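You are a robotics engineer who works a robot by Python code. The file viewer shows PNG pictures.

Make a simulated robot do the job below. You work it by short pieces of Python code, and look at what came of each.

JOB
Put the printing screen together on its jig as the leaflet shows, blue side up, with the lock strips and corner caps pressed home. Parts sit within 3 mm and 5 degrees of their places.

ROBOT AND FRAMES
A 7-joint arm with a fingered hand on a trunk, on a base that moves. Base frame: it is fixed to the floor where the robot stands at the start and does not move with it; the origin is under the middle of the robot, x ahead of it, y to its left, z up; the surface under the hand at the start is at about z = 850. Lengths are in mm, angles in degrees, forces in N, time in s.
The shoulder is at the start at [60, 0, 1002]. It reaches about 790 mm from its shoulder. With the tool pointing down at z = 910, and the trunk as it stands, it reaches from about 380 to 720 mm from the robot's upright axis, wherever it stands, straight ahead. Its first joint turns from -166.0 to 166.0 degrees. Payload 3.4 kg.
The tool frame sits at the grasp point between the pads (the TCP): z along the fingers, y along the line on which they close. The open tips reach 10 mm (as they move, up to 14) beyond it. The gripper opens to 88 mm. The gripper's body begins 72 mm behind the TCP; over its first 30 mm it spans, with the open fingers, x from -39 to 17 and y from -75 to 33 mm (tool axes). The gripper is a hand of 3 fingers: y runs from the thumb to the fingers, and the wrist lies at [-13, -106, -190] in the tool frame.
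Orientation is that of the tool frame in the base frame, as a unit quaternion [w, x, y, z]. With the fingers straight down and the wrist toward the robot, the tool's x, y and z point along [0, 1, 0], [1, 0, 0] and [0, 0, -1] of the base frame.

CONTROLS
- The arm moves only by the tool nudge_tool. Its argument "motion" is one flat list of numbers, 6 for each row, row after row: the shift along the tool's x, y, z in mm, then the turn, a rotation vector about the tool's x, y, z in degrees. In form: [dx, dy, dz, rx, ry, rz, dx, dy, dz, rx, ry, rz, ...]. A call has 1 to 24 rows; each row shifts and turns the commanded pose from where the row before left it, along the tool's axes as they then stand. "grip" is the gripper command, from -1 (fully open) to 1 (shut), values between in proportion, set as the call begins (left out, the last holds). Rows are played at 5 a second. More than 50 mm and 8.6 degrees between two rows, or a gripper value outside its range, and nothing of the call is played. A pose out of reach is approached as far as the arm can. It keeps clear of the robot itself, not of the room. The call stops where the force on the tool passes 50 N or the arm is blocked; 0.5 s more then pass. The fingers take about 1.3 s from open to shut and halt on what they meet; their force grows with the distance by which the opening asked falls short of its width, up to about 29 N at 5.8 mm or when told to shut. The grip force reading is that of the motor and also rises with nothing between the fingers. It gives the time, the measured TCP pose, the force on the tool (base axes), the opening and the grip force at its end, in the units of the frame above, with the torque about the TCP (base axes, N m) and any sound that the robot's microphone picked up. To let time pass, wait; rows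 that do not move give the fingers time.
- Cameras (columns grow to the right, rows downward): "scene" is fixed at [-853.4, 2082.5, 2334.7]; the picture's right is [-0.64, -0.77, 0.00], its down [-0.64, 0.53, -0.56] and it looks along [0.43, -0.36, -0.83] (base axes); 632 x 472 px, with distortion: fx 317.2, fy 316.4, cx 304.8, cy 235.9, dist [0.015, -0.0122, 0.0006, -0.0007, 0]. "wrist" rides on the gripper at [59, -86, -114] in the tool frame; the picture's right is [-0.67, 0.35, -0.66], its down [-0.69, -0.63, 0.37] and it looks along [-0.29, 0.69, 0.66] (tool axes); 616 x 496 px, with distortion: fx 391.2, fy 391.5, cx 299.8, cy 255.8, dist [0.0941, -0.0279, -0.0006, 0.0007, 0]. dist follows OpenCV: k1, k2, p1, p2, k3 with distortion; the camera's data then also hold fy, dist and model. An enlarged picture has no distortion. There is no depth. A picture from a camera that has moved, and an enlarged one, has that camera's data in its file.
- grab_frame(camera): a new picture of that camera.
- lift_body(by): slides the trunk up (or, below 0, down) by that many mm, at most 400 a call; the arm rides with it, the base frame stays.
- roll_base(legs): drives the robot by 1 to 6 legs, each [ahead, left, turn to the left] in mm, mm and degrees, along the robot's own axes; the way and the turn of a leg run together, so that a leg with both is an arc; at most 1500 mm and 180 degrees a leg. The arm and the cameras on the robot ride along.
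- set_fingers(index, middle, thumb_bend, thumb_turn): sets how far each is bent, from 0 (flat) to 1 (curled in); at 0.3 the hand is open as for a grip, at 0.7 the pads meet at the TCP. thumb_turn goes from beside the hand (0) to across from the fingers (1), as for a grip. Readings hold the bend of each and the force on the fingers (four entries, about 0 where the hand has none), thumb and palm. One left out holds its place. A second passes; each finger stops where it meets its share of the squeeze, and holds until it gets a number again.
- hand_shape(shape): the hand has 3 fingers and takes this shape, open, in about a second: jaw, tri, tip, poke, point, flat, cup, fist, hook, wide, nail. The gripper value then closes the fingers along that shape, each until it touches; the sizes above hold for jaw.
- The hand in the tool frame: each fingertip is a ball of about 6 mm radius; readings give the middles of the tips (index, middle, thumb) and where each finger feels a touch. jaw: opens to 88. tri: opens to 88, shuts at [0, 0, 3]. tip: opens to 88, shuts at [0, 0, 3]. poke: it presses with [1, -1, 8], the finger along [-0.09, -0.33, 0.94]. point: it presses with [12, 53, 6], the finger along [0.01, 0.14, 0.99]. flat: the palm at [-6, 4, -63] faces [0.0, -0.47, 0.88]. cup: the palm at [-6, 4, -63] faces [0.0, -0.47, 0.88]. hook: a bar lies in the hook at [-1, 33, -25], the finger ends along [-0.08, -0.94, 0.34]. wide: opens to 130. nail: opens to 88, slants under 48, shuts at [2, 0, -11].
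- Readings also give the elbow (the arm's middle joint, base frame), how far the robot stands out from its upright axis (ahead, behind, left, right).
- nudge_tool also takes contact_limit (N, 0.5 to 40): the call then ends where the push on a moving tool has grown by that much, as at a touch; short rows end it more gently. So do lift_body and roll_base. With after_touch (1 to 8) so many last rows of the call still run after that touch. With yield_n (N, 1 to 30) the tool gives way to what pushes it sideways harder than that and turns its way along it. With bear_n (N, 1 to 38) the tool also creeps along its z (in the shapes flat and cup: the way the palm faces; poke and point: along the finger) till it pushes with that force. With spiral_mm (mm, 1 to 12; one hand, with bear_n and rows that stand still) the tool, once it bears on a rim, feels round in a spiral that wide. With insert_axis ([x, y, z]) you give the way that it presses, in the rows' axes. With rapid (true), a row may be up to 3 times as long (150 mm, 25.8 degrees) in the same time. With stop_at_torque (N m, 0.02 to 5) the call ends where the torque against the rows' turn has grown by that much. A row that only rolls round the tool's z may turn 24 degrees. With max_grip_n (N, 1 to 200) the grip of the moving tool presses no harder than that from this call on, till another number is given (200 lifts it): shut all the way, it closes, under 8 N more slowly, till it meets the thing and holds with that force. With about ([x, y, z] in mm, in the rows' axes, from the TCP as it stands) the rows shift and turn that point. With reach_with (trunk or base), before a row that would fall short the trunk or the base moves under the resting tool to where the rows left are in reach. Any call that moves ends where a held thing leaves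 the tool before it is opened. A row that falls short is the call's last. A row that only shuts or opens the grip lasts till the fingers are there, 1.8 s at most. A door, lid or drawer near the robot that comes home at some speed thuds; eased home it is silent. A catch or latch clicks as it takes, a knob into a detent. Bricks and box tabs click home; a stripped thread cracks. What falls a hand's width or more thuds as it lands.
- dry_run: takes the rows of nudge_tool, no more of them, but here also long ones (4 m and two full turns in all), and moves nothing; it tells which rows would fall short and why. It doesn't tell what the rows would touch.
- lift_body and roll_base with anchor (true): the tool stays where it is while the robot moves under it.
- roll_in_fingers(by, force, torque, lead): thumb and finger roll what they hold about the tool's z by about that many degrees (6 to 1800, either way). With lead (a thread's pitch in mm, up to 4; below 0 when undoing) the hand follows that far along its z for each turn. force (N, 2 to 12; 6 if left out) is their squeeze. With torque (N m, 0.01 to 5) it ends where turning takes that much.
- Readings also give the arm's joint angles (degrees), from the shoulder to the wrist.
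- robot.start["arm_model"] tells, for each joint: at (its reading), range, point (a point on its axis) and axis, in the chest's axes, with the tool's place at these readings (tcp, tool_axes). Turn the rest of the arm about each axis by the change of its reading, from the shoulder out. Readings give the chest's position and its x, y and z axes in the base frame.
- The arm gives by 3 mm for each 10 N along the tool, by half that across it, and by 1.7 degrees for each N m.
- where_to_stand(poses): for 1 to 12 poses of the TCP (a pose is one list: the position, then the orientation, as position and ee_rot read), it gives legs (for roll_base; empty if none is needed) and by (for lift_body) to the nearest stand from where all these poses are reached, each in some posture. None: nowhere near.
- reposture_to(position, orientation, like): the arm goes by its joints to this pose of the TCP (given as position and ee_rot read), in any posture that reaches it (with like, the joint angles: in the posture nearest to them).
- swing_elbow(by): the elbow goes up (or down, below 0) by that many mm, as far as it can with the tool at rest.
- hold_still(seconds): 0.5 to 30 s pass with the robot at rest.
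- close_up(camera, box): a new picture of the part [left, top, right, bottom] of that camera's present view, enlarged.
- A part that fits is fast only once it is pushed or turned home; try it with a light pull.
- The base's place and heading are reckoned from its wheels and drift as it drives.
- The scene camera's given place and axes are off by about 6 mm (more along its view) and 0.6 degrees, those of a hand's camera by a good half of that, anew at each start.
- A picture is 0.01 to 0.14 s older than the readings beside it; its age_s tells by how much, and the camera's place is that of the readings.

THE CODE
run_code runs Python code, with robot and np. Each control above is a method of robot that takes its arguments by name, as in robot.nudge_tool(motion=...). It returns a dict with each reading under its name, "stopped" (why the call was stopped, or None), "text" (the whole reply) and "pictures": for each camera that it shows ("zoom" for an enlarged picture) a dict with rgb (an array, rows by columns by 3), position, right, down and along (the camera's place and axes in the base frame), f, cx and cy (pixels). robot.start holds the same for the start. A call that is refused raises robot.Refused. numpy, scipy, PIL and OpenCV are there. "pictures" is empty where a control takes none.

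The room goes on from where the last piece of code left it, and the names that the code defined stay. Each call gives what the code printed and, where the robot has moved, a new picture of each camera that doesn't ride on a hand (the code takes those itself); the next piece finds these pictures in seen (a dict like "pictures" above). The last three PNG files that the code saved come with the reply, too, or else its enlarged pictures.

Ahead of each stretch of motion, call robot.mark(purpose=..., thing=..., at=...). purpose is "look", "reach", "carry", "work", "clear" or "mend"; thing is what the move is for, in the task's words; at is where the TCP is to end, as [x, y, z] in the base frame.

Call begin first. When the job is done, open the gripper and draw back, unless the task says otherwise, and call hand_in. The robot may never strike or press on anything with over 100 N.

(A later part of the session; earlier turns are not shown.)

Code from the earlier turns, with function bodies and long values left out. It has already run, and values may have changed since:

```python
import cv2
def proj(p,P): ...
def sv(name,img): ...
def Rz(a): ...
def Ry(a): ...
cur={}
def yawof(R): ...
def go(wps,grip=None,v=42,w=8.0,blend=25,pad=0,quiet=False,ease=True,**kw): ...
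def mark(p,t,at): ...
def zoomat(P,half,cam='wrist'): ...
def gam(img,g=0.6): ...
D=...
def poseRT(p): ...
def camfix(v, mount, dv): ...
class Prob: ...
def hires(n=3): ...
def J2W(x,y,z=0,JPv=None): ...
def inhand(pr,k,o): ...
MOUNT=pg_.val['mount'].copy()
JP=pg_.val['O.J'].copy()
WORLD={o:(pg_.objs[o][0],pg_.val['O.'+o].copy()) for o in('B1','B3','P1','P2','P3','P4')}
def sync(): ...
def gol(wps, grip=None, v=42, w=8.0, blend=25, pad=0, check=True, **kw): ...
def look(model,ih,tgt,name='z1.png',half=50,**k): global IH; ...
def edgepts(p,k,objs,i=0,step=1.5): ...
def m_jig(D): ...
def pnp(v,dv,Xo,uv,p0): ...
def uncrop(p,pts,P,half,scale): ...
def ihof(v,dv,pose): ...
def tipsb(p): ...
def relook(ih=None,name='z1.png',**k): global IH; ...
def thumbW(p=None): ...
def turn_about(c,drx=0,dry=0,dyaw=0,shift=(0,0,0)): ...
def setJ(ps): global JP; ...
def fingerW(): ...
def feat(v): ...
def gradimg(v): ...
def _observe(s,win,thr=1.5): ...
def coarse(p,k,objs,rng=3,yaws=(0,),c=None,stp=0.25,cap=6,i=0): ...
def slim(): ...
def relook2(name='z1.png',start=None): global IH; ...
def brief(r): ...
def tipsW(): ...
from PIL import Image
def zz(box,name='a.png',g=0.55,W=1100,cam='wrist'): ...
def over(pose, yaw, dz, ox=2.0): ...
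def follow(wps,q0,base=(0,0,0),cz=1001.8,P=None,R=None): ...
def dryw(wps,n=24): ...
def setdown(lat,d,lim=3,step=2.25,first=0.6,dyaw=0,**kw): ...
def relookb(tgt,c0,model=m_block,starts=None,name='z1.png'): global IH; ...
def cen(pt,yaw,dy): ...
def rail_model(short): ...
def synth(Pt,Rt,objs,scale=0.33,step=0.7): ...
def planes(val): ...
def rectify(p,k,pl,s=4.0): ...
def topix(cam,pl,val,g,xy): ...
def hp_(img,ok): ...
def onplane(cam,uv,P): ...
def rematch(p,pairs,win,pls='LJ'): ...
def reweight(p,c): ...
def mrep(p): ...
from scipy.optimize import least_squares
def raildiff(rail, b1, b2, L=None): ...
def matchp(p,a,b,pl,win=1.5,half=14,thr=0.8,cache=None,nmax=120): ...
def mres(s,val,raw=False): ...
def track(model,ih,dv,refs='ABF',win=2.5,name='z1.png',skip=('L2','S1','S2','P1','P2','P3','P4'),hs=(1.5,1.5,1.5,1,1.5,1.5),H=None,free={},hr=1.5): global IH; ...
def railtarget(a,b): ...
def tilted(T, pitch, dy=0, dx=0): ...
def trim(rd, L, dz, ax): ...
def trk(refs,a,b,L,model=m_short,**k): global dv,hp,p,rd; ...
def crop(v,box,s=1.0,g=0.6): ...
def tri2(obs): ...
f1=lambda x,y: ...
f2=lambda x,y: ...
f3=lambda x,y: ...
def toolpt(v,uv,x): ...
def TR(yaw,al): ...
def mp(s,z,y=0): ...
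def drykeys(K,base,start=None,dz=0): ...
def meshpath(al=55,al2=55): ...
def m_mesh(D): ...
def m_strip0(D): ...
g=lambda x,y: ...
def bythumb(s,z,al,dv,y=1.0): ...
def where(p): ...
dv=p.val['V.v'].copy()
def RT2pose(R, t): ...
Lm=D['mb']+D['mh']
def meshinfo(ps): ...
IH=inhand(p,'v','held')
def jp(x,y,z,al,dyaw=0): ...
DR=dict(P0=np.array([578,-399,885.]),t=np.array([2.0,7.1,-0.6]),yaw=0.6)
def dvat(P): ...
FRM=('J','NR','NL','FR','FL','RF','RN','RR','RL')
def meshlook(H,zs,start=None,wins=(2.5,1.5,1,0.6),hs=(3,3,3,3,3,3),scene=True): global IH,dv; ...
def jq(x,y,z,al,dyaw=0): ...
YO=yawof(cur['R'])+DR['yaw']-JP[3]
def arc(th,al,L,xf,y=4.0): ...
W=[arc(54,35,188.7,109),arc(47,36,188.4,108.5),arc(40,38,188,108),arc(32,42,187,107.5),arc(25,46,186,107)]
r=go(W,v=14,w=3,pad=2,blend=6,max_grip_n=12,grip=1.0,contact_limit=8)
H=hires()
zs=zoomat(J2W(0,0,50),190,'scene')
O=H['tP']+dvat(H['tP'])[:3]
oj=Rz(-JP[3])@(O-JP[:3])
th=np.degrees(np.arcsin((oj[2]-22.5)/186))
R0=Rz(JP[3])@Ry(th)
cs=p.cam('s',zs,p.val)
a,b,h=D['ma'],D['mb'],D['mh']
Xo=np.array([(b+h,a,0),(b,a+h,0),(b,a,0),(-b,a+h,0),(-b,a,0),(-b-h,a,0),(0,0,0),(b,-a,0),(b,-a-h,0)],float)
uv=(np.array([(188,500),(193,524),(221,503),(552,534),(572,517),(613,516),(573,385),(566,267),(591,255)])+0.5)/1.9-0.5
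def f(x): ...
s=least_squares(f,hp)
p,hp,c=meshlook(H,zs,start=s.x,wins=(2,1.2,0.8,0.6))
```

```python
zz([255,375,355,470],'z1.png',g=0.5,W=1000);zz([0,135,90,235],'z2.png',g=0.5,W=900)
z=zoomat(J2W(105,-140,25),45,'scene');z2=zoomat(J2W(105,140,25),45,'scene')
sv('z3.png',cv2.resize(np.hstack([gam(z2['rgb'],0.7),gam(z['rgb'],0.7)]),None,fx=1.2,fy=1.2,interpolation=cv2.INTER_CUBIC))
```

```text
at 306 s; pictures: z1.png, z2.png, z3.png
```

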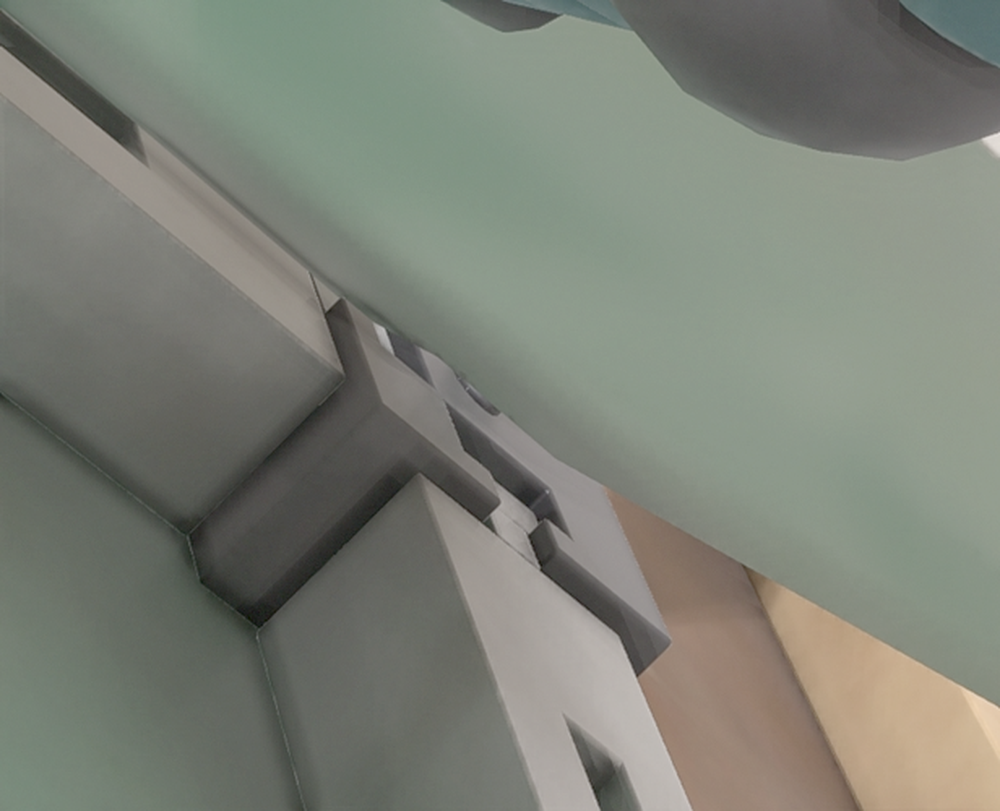

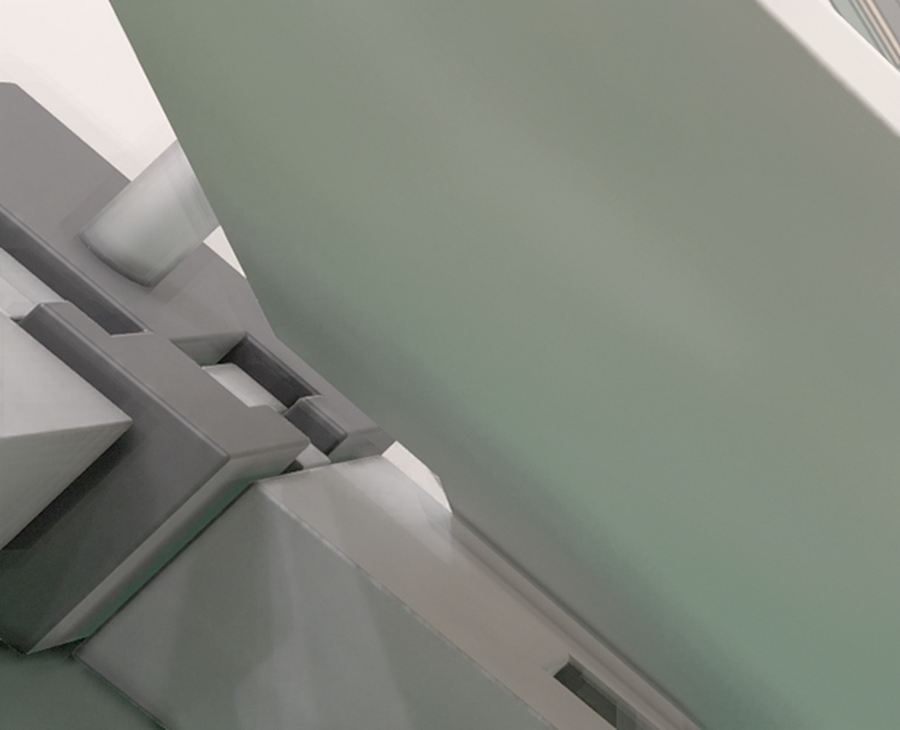

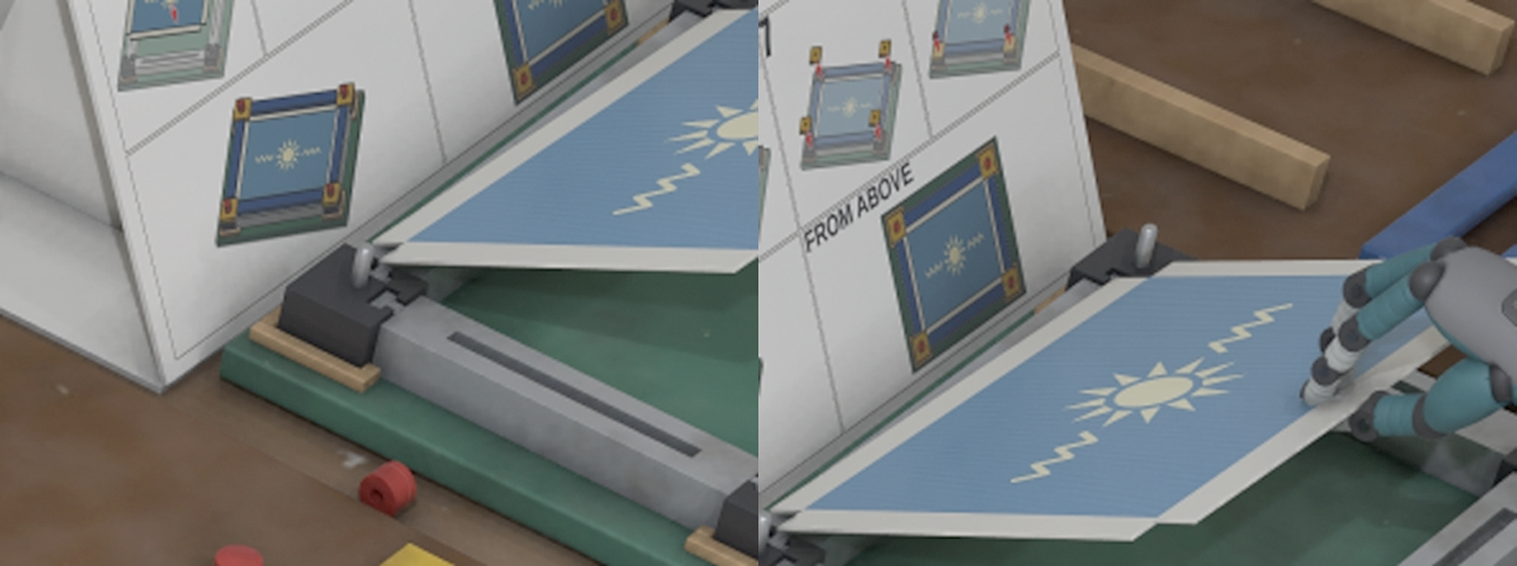

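```python
import inspect
import linecache
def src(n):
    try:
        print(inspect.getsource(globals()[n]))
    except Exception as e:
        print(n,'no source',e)
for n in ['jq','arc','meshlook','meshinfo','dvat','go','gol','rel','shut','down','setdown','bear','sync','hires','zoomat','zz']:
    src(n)
print(cur)
```

```text
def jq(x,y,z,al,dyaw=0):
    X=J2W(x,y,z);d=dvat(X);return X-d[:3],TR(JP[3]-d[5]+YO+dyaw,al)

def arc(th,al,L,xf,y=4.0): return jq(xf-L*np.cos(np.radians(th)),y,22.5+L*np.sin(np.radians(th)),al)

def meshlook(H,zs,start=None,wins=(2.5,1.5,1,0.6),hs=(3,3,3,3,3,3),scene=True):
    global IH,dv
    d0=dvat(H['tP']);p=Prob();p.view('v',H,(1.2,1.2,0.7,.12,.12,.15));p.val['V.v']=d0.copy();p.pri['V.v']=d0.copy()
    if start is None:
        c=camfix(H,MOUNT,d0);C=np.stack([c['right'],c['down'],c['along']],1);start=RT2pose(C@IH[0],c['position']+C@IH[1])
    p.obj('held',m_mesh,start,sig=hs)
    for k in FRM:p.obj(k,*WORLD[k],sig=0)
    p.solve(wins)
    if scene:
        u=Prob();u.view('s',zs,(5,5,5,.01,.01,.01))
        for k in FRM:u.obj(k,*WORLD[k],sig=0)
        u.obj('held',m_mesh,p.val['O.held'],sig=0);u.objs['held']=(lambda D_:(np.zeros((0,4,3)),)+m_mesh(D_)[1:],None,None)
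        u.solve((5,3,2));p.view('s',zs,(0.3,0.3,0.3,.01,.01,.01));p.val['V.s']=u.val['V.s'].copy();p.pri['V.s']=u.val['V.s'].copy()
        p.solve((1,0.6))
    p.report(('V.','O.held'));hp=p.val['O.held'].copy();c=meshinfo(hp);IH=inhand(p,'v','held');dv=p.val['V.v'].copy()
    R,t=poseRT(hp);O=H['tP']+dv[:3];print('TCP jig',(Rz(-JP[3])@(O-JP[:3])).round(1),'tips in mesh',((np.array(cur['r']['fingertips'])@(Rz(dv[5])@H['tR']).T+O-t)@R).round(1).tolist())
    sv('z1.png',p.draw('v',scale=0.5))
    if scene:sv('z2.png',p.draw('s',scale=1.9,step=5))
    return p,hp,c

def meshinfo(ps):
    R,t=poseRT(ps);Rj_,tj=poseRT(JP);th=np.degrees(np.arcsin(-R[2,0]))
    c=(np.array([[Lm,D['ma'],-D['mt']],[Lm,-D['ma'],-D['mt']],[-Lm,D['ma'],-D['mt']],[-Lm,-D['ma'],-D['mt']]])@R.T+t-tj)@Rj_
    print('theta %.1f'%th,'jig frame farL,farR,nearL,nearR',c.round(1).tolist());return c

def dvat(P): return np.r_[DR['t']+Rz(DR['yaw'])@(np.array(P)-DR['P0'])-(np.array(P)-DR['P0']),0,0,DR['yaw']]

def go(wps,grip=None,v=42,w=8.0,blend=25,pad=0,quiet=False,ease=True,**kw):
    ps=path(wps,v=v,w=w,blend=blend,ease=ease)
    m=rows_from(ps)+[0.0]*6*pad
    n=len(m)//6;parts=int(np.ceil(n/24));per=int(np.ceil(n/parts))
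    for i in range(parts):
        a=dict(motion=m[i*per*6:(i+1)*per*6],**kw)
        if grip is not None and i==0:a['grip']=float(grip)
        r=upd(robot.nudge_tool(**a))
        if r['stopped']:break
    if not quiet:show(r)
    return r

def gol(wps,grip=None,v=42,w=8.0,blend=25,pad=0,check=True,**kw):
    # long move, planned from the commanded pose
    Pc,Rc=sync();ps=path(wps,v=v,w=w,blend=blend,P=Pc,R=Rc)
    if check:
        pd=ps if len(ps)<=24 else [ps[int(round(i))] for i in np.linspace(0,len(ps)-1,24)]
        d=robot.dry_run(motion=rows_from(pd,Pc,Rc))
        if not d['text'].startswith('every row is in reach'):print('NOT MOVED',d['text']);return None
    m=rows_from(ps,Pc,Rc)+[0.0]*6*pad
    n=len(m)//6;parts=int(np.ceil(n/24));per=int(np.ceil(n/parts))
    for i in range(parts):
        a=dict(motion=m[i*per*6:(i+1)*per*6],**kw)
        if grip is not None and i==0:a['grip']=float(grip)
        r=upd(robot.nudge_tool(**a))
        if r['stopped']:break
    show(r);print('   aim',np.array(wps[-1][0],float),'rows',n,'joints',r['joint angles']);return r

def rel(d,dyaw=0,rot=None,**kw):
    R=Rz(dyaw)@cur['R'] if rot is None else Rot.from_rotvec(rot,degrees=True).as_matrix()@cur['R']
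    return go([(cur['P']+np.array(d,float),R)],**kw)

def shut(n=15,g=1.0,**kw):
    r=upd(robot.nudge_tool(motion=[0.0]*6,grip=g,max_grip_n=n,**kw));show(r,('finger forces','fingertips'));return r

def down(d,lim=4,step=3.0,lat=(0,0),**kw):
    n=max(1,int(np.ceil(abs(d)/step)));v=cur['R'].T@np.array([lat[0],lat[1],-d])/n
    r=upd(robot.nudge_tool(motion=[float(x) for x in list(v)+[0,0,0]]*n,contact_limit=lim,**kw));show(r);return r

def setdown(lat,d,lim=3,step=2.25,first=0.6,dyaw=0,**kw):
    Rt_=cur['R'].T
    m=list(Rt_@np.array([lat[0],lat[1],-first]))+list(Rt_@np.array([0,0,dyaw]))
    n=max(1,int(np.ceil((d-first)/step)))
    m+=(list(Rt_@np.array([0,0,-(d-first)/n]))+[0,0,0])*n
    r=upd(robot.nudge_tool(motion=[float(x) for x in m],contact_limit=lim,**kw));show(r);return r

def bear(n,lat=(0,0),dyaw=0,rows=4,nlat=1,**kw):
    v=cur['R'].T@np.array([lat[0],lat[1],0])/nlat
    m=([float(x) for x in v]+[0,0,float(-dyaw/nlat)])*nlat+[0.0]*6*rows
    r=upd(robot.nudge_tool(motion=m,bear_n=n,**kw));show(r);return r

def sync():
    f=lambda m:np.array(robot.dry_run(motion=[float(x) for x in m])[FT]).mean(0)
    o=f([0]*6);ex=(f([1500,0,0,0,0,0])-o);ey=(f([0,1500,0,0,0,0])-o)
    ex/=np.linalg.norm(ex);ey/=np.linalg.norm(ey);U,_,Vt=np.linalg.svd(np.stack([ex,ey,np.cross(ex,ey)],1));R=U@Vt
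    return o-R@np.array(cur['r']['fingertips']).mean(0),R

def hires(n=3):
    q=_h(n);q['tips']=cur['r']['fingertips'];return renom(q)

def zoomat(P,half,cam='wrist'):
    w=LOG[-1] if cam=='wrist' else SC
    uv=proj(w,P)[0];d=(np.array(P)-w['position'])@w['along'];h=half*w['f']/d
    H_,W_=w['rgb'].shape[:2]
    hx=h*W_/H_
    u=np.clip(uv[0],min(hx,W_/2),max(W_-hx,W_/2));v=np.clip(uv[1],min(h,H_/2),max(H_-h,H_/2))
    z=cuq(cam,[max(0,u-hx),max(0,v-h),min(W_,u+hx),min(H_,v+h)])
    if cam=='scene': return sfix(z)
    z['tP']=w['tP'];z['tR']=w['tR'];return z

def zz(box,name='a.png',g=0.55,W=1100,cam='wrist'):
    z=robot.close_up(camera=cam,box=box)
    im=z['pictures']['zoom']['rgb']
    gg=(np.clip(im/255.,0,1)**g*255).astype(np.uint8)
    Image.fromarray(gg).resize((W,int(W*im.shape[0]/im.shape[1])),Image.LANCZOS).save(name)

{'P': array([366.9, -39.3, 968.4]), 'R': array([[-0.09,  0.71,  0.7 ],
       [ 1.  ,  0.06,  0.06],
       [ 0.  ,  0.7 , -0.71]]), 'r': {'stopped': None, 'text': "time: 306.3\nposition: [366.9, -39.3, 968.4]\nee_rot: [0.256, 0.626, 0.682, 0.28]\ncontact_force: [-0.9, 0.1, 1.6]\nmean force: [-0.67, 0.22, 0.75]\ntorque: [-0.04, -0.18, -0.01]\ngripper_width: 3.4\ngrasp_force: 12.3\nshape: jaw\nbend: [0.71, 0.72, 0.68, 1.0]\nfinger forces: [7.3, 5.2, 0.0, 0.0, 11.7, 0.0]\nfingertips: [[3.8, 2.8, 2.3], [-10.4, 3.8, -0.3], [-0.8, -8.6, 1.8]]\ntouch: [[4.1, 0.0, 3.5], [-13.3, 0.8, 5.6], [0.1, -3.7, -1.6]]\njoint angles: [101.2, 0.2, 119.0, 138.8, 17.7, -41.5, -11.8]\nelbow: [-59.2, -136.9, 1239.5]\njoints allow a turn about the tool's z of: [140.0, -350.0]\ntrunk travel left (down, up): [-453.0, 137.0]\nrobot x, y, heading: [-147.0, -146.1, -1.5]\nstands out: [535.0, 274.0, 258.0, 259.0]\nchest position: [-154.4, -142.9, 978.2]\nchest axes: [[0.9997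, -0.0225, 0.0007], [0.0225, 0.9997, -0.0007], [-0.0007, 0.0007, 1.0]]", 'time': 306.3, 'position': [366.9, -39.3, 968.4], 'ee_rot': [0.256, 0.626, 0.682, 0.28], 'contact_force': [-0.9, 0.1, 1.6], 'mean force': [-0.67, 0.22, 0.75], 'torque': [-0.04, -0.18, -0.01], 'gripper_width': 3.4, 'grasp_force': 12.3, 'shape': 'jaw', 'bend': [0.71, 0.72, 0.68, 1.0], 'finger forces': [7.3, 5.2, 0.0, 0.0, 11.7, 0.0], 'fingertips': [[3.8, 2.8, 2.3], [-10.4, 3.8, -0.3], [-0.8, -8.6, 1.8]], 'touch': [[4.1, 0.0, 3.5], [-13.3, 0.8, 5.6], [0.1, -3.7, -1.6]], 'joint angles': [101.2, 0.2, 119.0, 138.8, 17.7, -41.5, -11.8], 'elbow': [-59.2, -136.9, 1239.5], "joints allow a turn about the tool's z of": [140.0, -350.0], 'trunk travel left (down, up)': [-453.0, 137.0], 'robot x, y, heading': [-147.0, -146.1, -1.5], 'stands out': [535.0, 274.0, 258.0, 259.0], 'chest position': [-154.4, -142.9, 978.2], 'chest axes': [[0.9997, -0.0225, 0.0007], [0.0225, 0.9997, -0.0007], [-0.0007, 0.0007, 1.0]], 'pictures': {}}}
at 306 s; pictures: none, as the robot has not moved
```

```python
H=hires()
print(H.keys())
zs=zoomat(J2W(0,0,50),190,'scene')
Image.fromarray((np.clip(H['rgb']/255.,0,1)**0.6*255).astype(np.uint8)).resize((1100,int(1100*H['rgb'].shape[0]/H['rgb'].shape[1]))).save('a.png')
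Image.fromarray((np.clip(zs['rgb']/255.,0,1)**0.7*255).astype(np.uint8)).resize((1100,int(1100*zs['rgb'].shape[0]/zs['rgb'].shape[1]))).save('b.png')
print(Lm, YO, DR)
```

```text
dict_keys(['position', 'right', 'down', 'along', 'f', 'cx', 'cy', 'tP', 'tR', 'rgb', 'tips', 'renom'])
103.20599926728516 -1.9773014099631725 {'P0': array([ 578., -399.,  885.]), 't': array([ 2. ,  7.1, -0.6]), 'yaw': 0.6}
at 306 s; pictures: a.png, b.png
```

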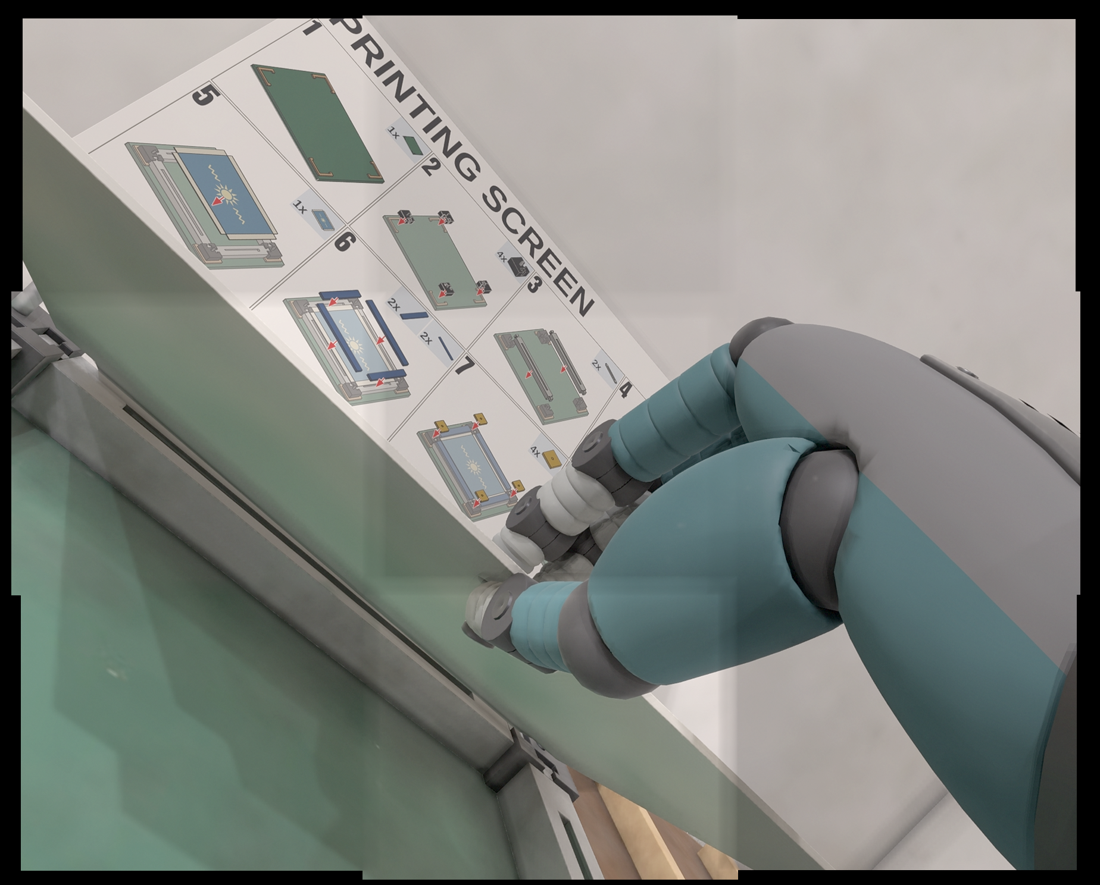

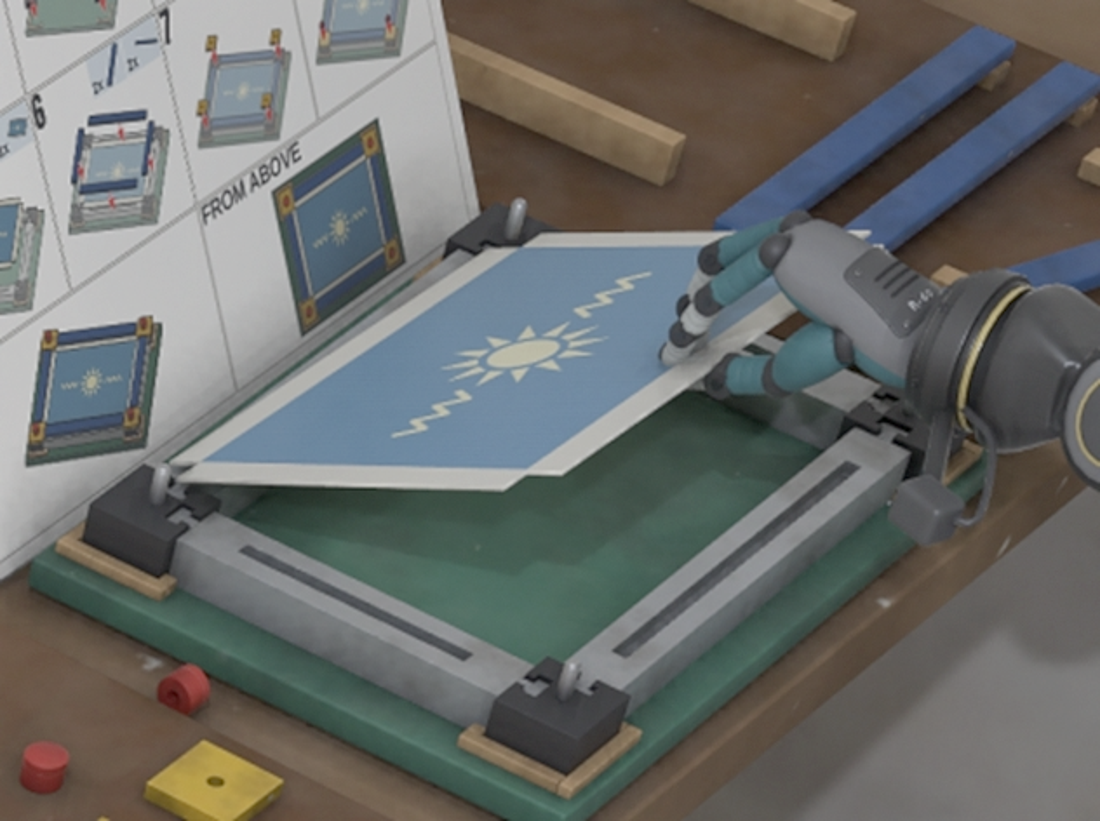

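```python
p,hp,c=meshlook(H,zs)
a1=arc(17.5,47.5,193,113,y=2.5);a1=(a1[0],Rz(1.2)@a1[1])
a2=arc(12.5,49,193,108,y=2.5);a2=(a2[0],Rz(2.3)@a2[1])
print(a1[0],a2[0],yawof(a2[1]))
print(dryw([a1,a2]))
```

```text
V.v [-0.82  4.21 -1.12 -0.05 -0.12  0.47] +- [0.18 0.41 0.13 0.04 0.05 0.1 ]
O.held [445.62 -31.68 932.18   5.13  -2.01  22.66] +- [0.21 0.2  0.13 0.08 0.03 0.04]
V.s [-4.42  4.78  0.92  0.05  0.02 -0.05] +- [0.13 0.21 0.15 0.01 0.01 0.01]
v/held:226,0.06 v/FR:88,0.14 v/FL:56,0.09 v/RF:281,0.08 v/RR:118,0.08 v/RL:5,0.14 s/held:475,0.59 s/J:279,0.78 s/NR:133,0.48 s/NL:139,0.74 s/FR:84,0.37 s/FL:135,0.41 s/RF:77,0.38 s/RN:328,0.13 s/RR:81,0.42 s/RL:331,0.33
theta 22.8 jig frame farL,farR,nearL,nearR [[119.5, 116.9, 22.7], [109.3, -134.1, 22.6], [-70.7, 124.6, 102.5], [-80.9, -126.4, 102.4]]
TCP jig [-59.1   2.1  99.2] tips in mesh [[-83.5, 7.5, 3.3], [-85.4, -6.7, 5.2], [-88.3, 2.9, -7.0]]
[356.16 -41.   949.17] [346.87 -42.12 932.9 ] 7.162698590036826
every row is in reach
at 306 s; pictures: scene, z1.png, z2.png
```

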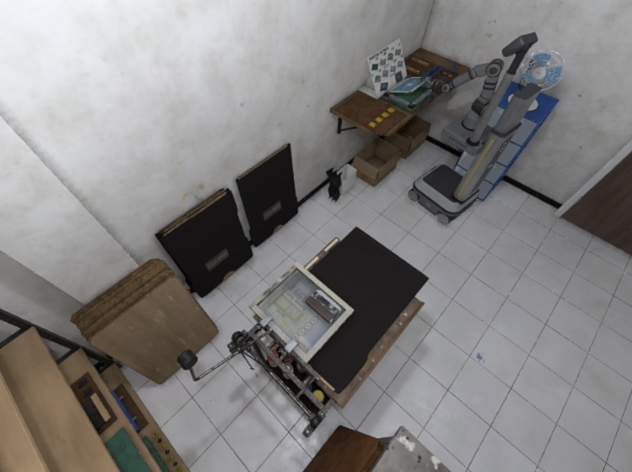

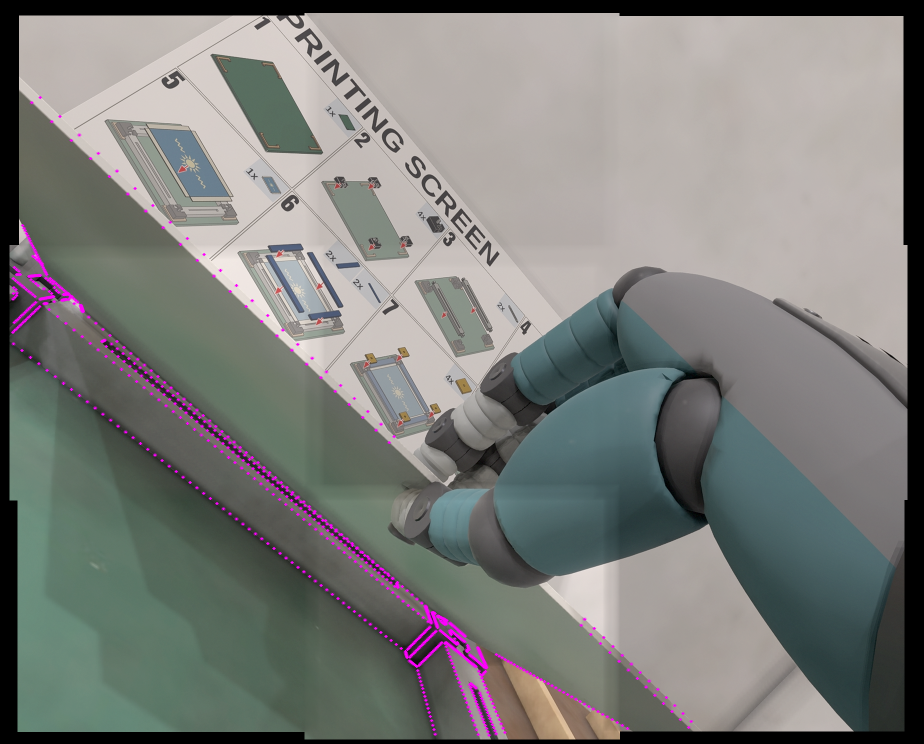

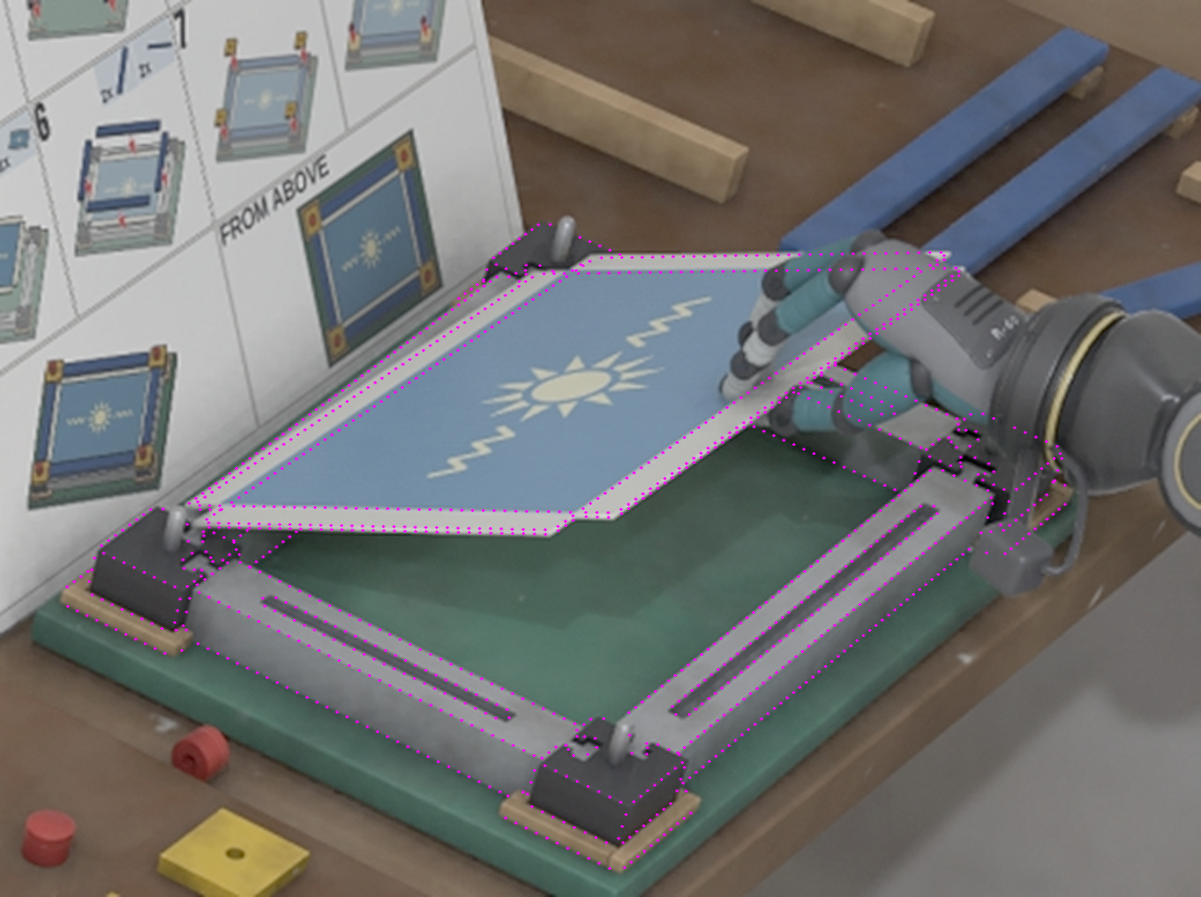

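```python
a1=arc(17.5,47.5,193,114,y=2.5);a1=(a1[0],Rz(1.2)@a1[1])
a2=arc(12.5,49,193,110,y=2.5);a2=(a2[0],Rz(2.3)@a2[1])
mark('carry','mesh',a2[0])
r=gol([a1,a2],v=10,w=2,blend=8)
print(r['fingertips'],r['finger forces'])
H=hires();zs=zoomat(J2W(0,0,50),190,'scene')
th=12.5
st=np.r_[J2W(110-3-Lm*np.cos(np.radians(th)),-2,22.5+1.8+Lm*np.sin(np.radians(th))),6.5,-1,th]
p,hp,c=meshlook(H,zs,start=st,wins=(4,2.5,1.5,1,0.6))
```

```text
t 308.2 P [348.9, -42.0, 933.3] yaw 7.42 tilt [  5.1 -41.6] F [1.3, -0.6, 1.8] T [-0.02, -0.51, -0.03] w 4.4 gf 12.6 stop: None
   | touch: [[4.0, 1.2, 5.3], [-11.0, 2.5, 7.6], [0.2, -13.5, -10.9]]
   | joints allow a turn about the tool's z of: [140.0, -340.0]
   aim [348.86 -41.88 932.9 ] rows 6 joints [100.9, -2.8, 117.3, 143.2, 10.9, -43.3, -4.1]
[[4.3, 4.1, 3.3], [-8.5, 5.1, 0.2], [-0.2, -10.9, 2.8]] [10.4, 11.6, 0.1, 0.1, 18.3, 0.0]
V.v [-1.49  4.42 -0.08  0.01 -0.09  0.49] +- [0.18 0.31 0.09 0.03 0.03 0.08]
O.held [432.39 -31.46 913.57   6.42  -1.76  11.84] +- [0.16 0.2  0.07 0.07 0.03 0.04]
V.s [-3.98  3.8   0.36  0.05  0.02 -0.06] +- [0.13 0.21 0.15 0.01 0.01 0.01]
v/held:203,0.09 v/FL:109,0.17 v/RF:137,0.07 v/RN:88,0.12 v/RR:116,0.03 v/RL:138,0.09 s/held:423,0.59 s/J:276,0.75 s/NR:53,0.83 s/NL:139,0.81 s/FR:106,0.38 s/FL:122,0.65 s/RF:130,0.35 s/RN:315,0.15 s/RR:12,0.43 s/RL:331,0.45
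theta 12.0 jig frame farL,farR,nearL,nearR [[109.6, 120.8, 21.5], [105.3, -130.3, 23.3], [-92.3, 124.6, 64.3], [-96.6, -126.5, 66.1]]
TCP jig [-77.9   2.2  65.7] tips in mesh [[-82.2, 7.9, 3.5], [-83.9, -5.0, 6.1], [-91.4, 3.2, -8.3]]
at 308 s; pictures: scene, z1.png, z2.png
```

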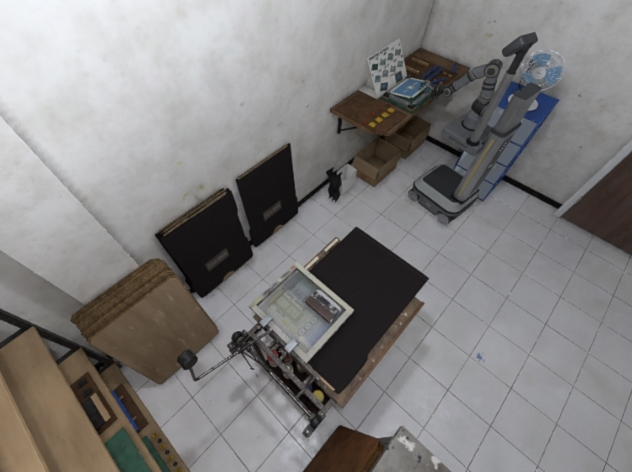

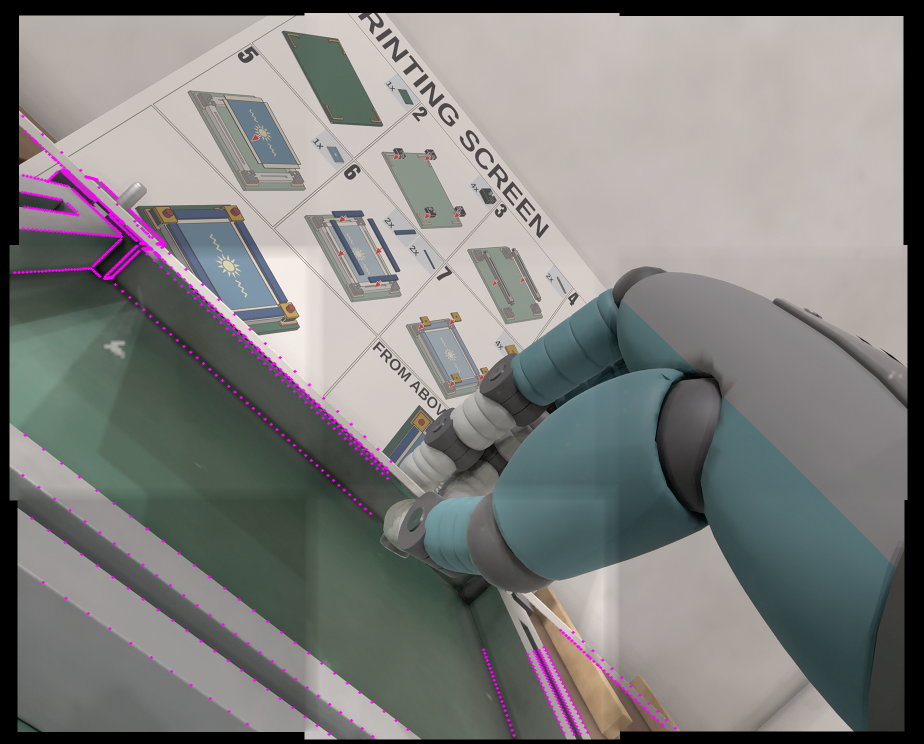

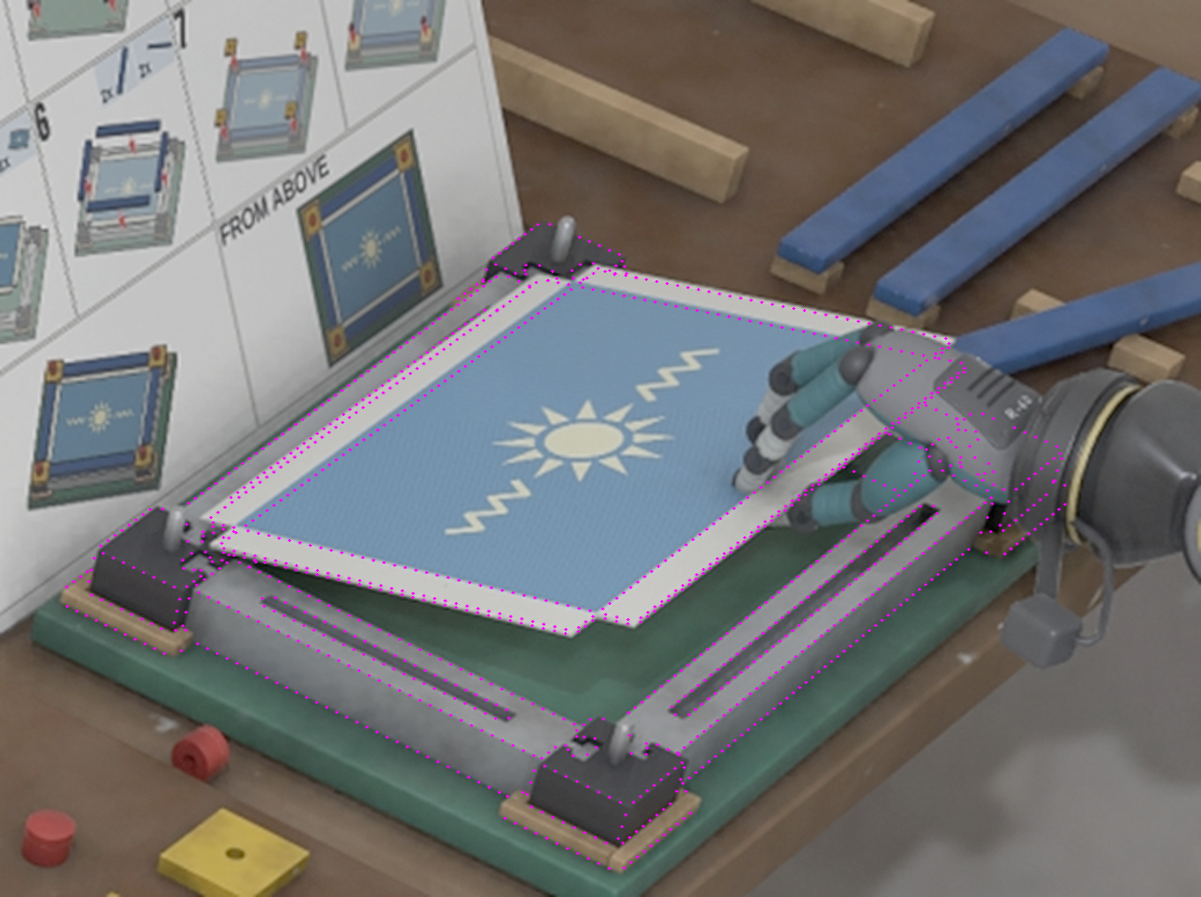

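```python
a1=arc(10,49.5,190.4,104.3,y=3.5);a1=(a1[0],Rz(3.7)@a1[1])
print(a1[0],yawof(a1[1]))
mark('carry','mesh',a1[0])
r=gol([a1],v=4,w=1,blend=8,max_grip_n=6)
print(r['fingertips'],r['finger forces'])
H=hires();zs=zoomat(J2W(0,0,50),190,'scene')
th=9.3
st=np.r_[J2W(104-Lm*np.cos(np.radians(th)),-0.5,22.5+1.8+Lm*np.sin(np.radians(th))),7.2,-1,th]
p,hp,c=meshlook(H,zs,start=st,wins=(4,2.5,1.5,1,0.6))
```

```text
[343.99 -41.45 924.19] 8.56269859003683
t 309.6 P [342.8, -40.2, 924.4] yaw 8.73 tilt [  5.98 -40.3 ] F [0.8, 0.1, 2.3] T [-0.03, -0.35, -0.01] w 4.0 gf 6.1 stop: None
   | touch: [[5.2, 3.0, 6.3], [-13.6, 3.6, 7.8], [0.3, -13.1, -9.5]]
   | joints allow a turn about the tool's z of: [140.0, -340.0]
   aim [343.99 -41.45 924.19] rows 4 joints [101.4, -3.9, 116.9, 144.2, 7.1, -43.5, -0.6]
[[4.1, 4.2, 3.4], [-9.5, 5.6, 0.6], [-0.9, -13.5, 3.1]] [6.0, 7.5, 0.0, 0.0, 10.7, 0.0]
V.v [-0.51  4.02  0.02  0.05 -0.16  0.5 ] +- [0.18 0.28 0.09 0.03 0.03 0.07]
O.held [427.13 -27.53 910.22   7.55  -1.4    9.19] +- [0.15 0.22 0.07 0.08 0.03 0.04]
V.s [-4.53  4.82  1.11  0.06  0.01 -0.05] +- [0.13 0.21 0.15 0.01 0.01 0.01]
v/held:291,0.25 v/FL:86,0.08 v/RF:82,0.10 v/RN:130,0.12 v/RR:129,0.03 v/RL:131,0.09 s/held:337,0.77 s/J:271,0.81 s/NR:38,0.89 s/NL:139,0.78 s/FR:109,0.45 s/FL:124,0.56 s/RF:130,0.86 s/RN:286,0.13 s/RR:16,0.77 s/RL:325,0.47
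theta 9.3 jig frame farL,farR,nearL,nearR [[103.5, 127.5, 23.4], [104.0, -123.7, 24.2], [-100.2, 127.2, 56.7], [-99.7, -124.0, 57.5]]
TCP jig [-83.    3.9  56.6] tips in mesh [[-81.2, 6.6, 1.5], [-82.1, -7.0, 4.4], [-92.6, 1.2, -11.9]]
at 310 s; pictures: scene, z1.png, z2.png
```

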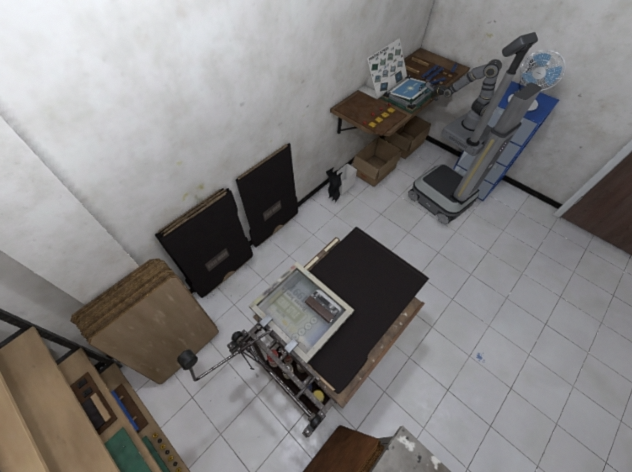

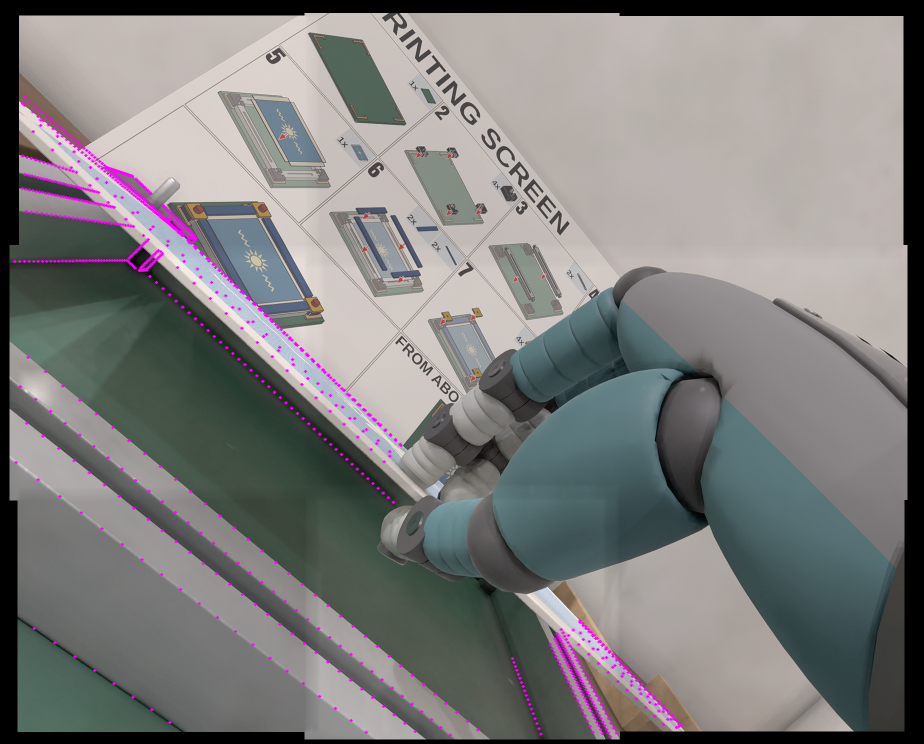

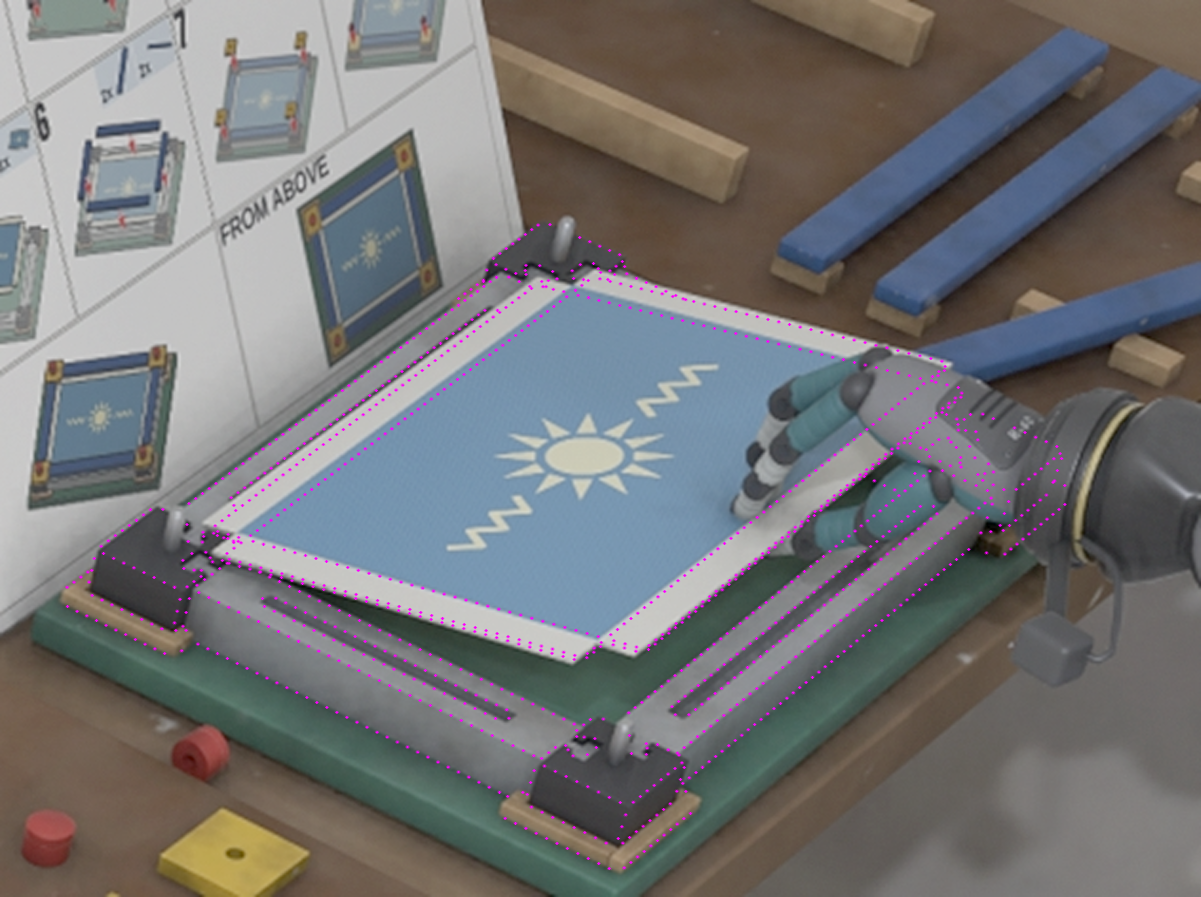

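```python
for th,yy in [(8.7,0.5),(8.4,1.5)]:
    st=np.r_[J2W(104-Lm*np.cos(np.radians(th)),yy,21.7+1.8+Lm*np.sin(np.radians(th))),7.5,-1.1,th]
    p,hp,c=meshlook(H,zs,start=st,wins=(1.5,1,0.6))
z2=zoomat(J2W(90,130,24),45,'scene');z3=zoomat(J2W(90,-130,24),45,'scene')
a=np.concatenate([np.array(Image.fromarray((np.clip(z['rgb']/255.,0,1)**0.7*255).astype(np.uint8)).resize((632,472))) for z in (z2,z3)],1)
Image.fromarray(a).save('a.png')
```

```text
V.v [-0.67  3.84  0.1   0.08 -0.14  0.51] +- [0.18 0.28 0.09 0.03 0.03 0.07]
O.held [425.39 -24.88 908.25   3.54  -1.01   8.29] +- [0.17 0.21 0.08 0.09 0.03 0.04]
V.s [-4.58  4.88  1.17  0.06  0.01 -0.05] +- [0.13 0.21 0.15 0.01 0.01 0.01]
v/held:293,0.18 v/FL:93,0.06 v/RF:81,0.10 v/RN:130,0.12 v/RR:102,0.04 v/RL:100,0.08 s/held:282,0.83 s/J:271,0.80 s/NR:37,0.95 s/NL:139,0.79 s/FR:112,0.48 s/FL:119,0.53 s/RF:129,0.81 s/RN:286,0.14 s/RR:17,0.70 s/RL:325,0.48
theta 8.3 jig frame farL,farR,nearL,nearR [[110.9, 122.9, 22.4], [94.0, -127.7, 24.6], [-92.8, 136.9, 52.4], [-109.8, -113.7, 54.5]]
TCP jig [-83.2   3.8  56.6] tips in mesh [[-80.3, -2.0, 5.0], [-80.2, -15.7, 8.0], [-91.6, -8.2, -8.2]]
V.v [-0.64  3.9   0.08  0.07 -0.15  0.51] +- [0.18 0.28 0.09 0.03 0.03 0.07]
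O.held [425.41 -21.56 908.11   2.91  -1.14   8.21] +- [0.19 0.18 0.08 0.1  0.03 0.04]
V.s [-4.74  5.15  1.38  0.06  0.01 -0.04] +- [0.13 0.21 0.15 0.01 0.01 0.01]
v/held:294,0.14 v/FL:93,0.06 v/RF:81,0.10 v/RN:130,0.11 v/RR:101,0.03 v/RL:96,0.08 s/held:300,0.88 s/J:272,0.80 s/NR:36,0.93 s/NL:139,0.81 s/FR:112,0.53 s/FL:116,0.51 s/RF:129,0.84 s/RN:286,0.14 s/RR:19,0.96 s/RL:320,0.48
theta 8.3 jig frame farL,farR,nearL,nearR [[112.6, 124.9, 21.9], [93.0, -125.5, 25.1], [-91.0, 141.2, 51.6], [-110.6, -109.2, 54.7]]
TCP jig [-83.1   3.8  56.6] tips in mesh [[-80.5, -6.2, 5.1], [-80.2, -19.8, 8.1], [-91.7, -12.5, -8.0]]
at 310 s; pictures: z1.png, z2.png, a.png
```

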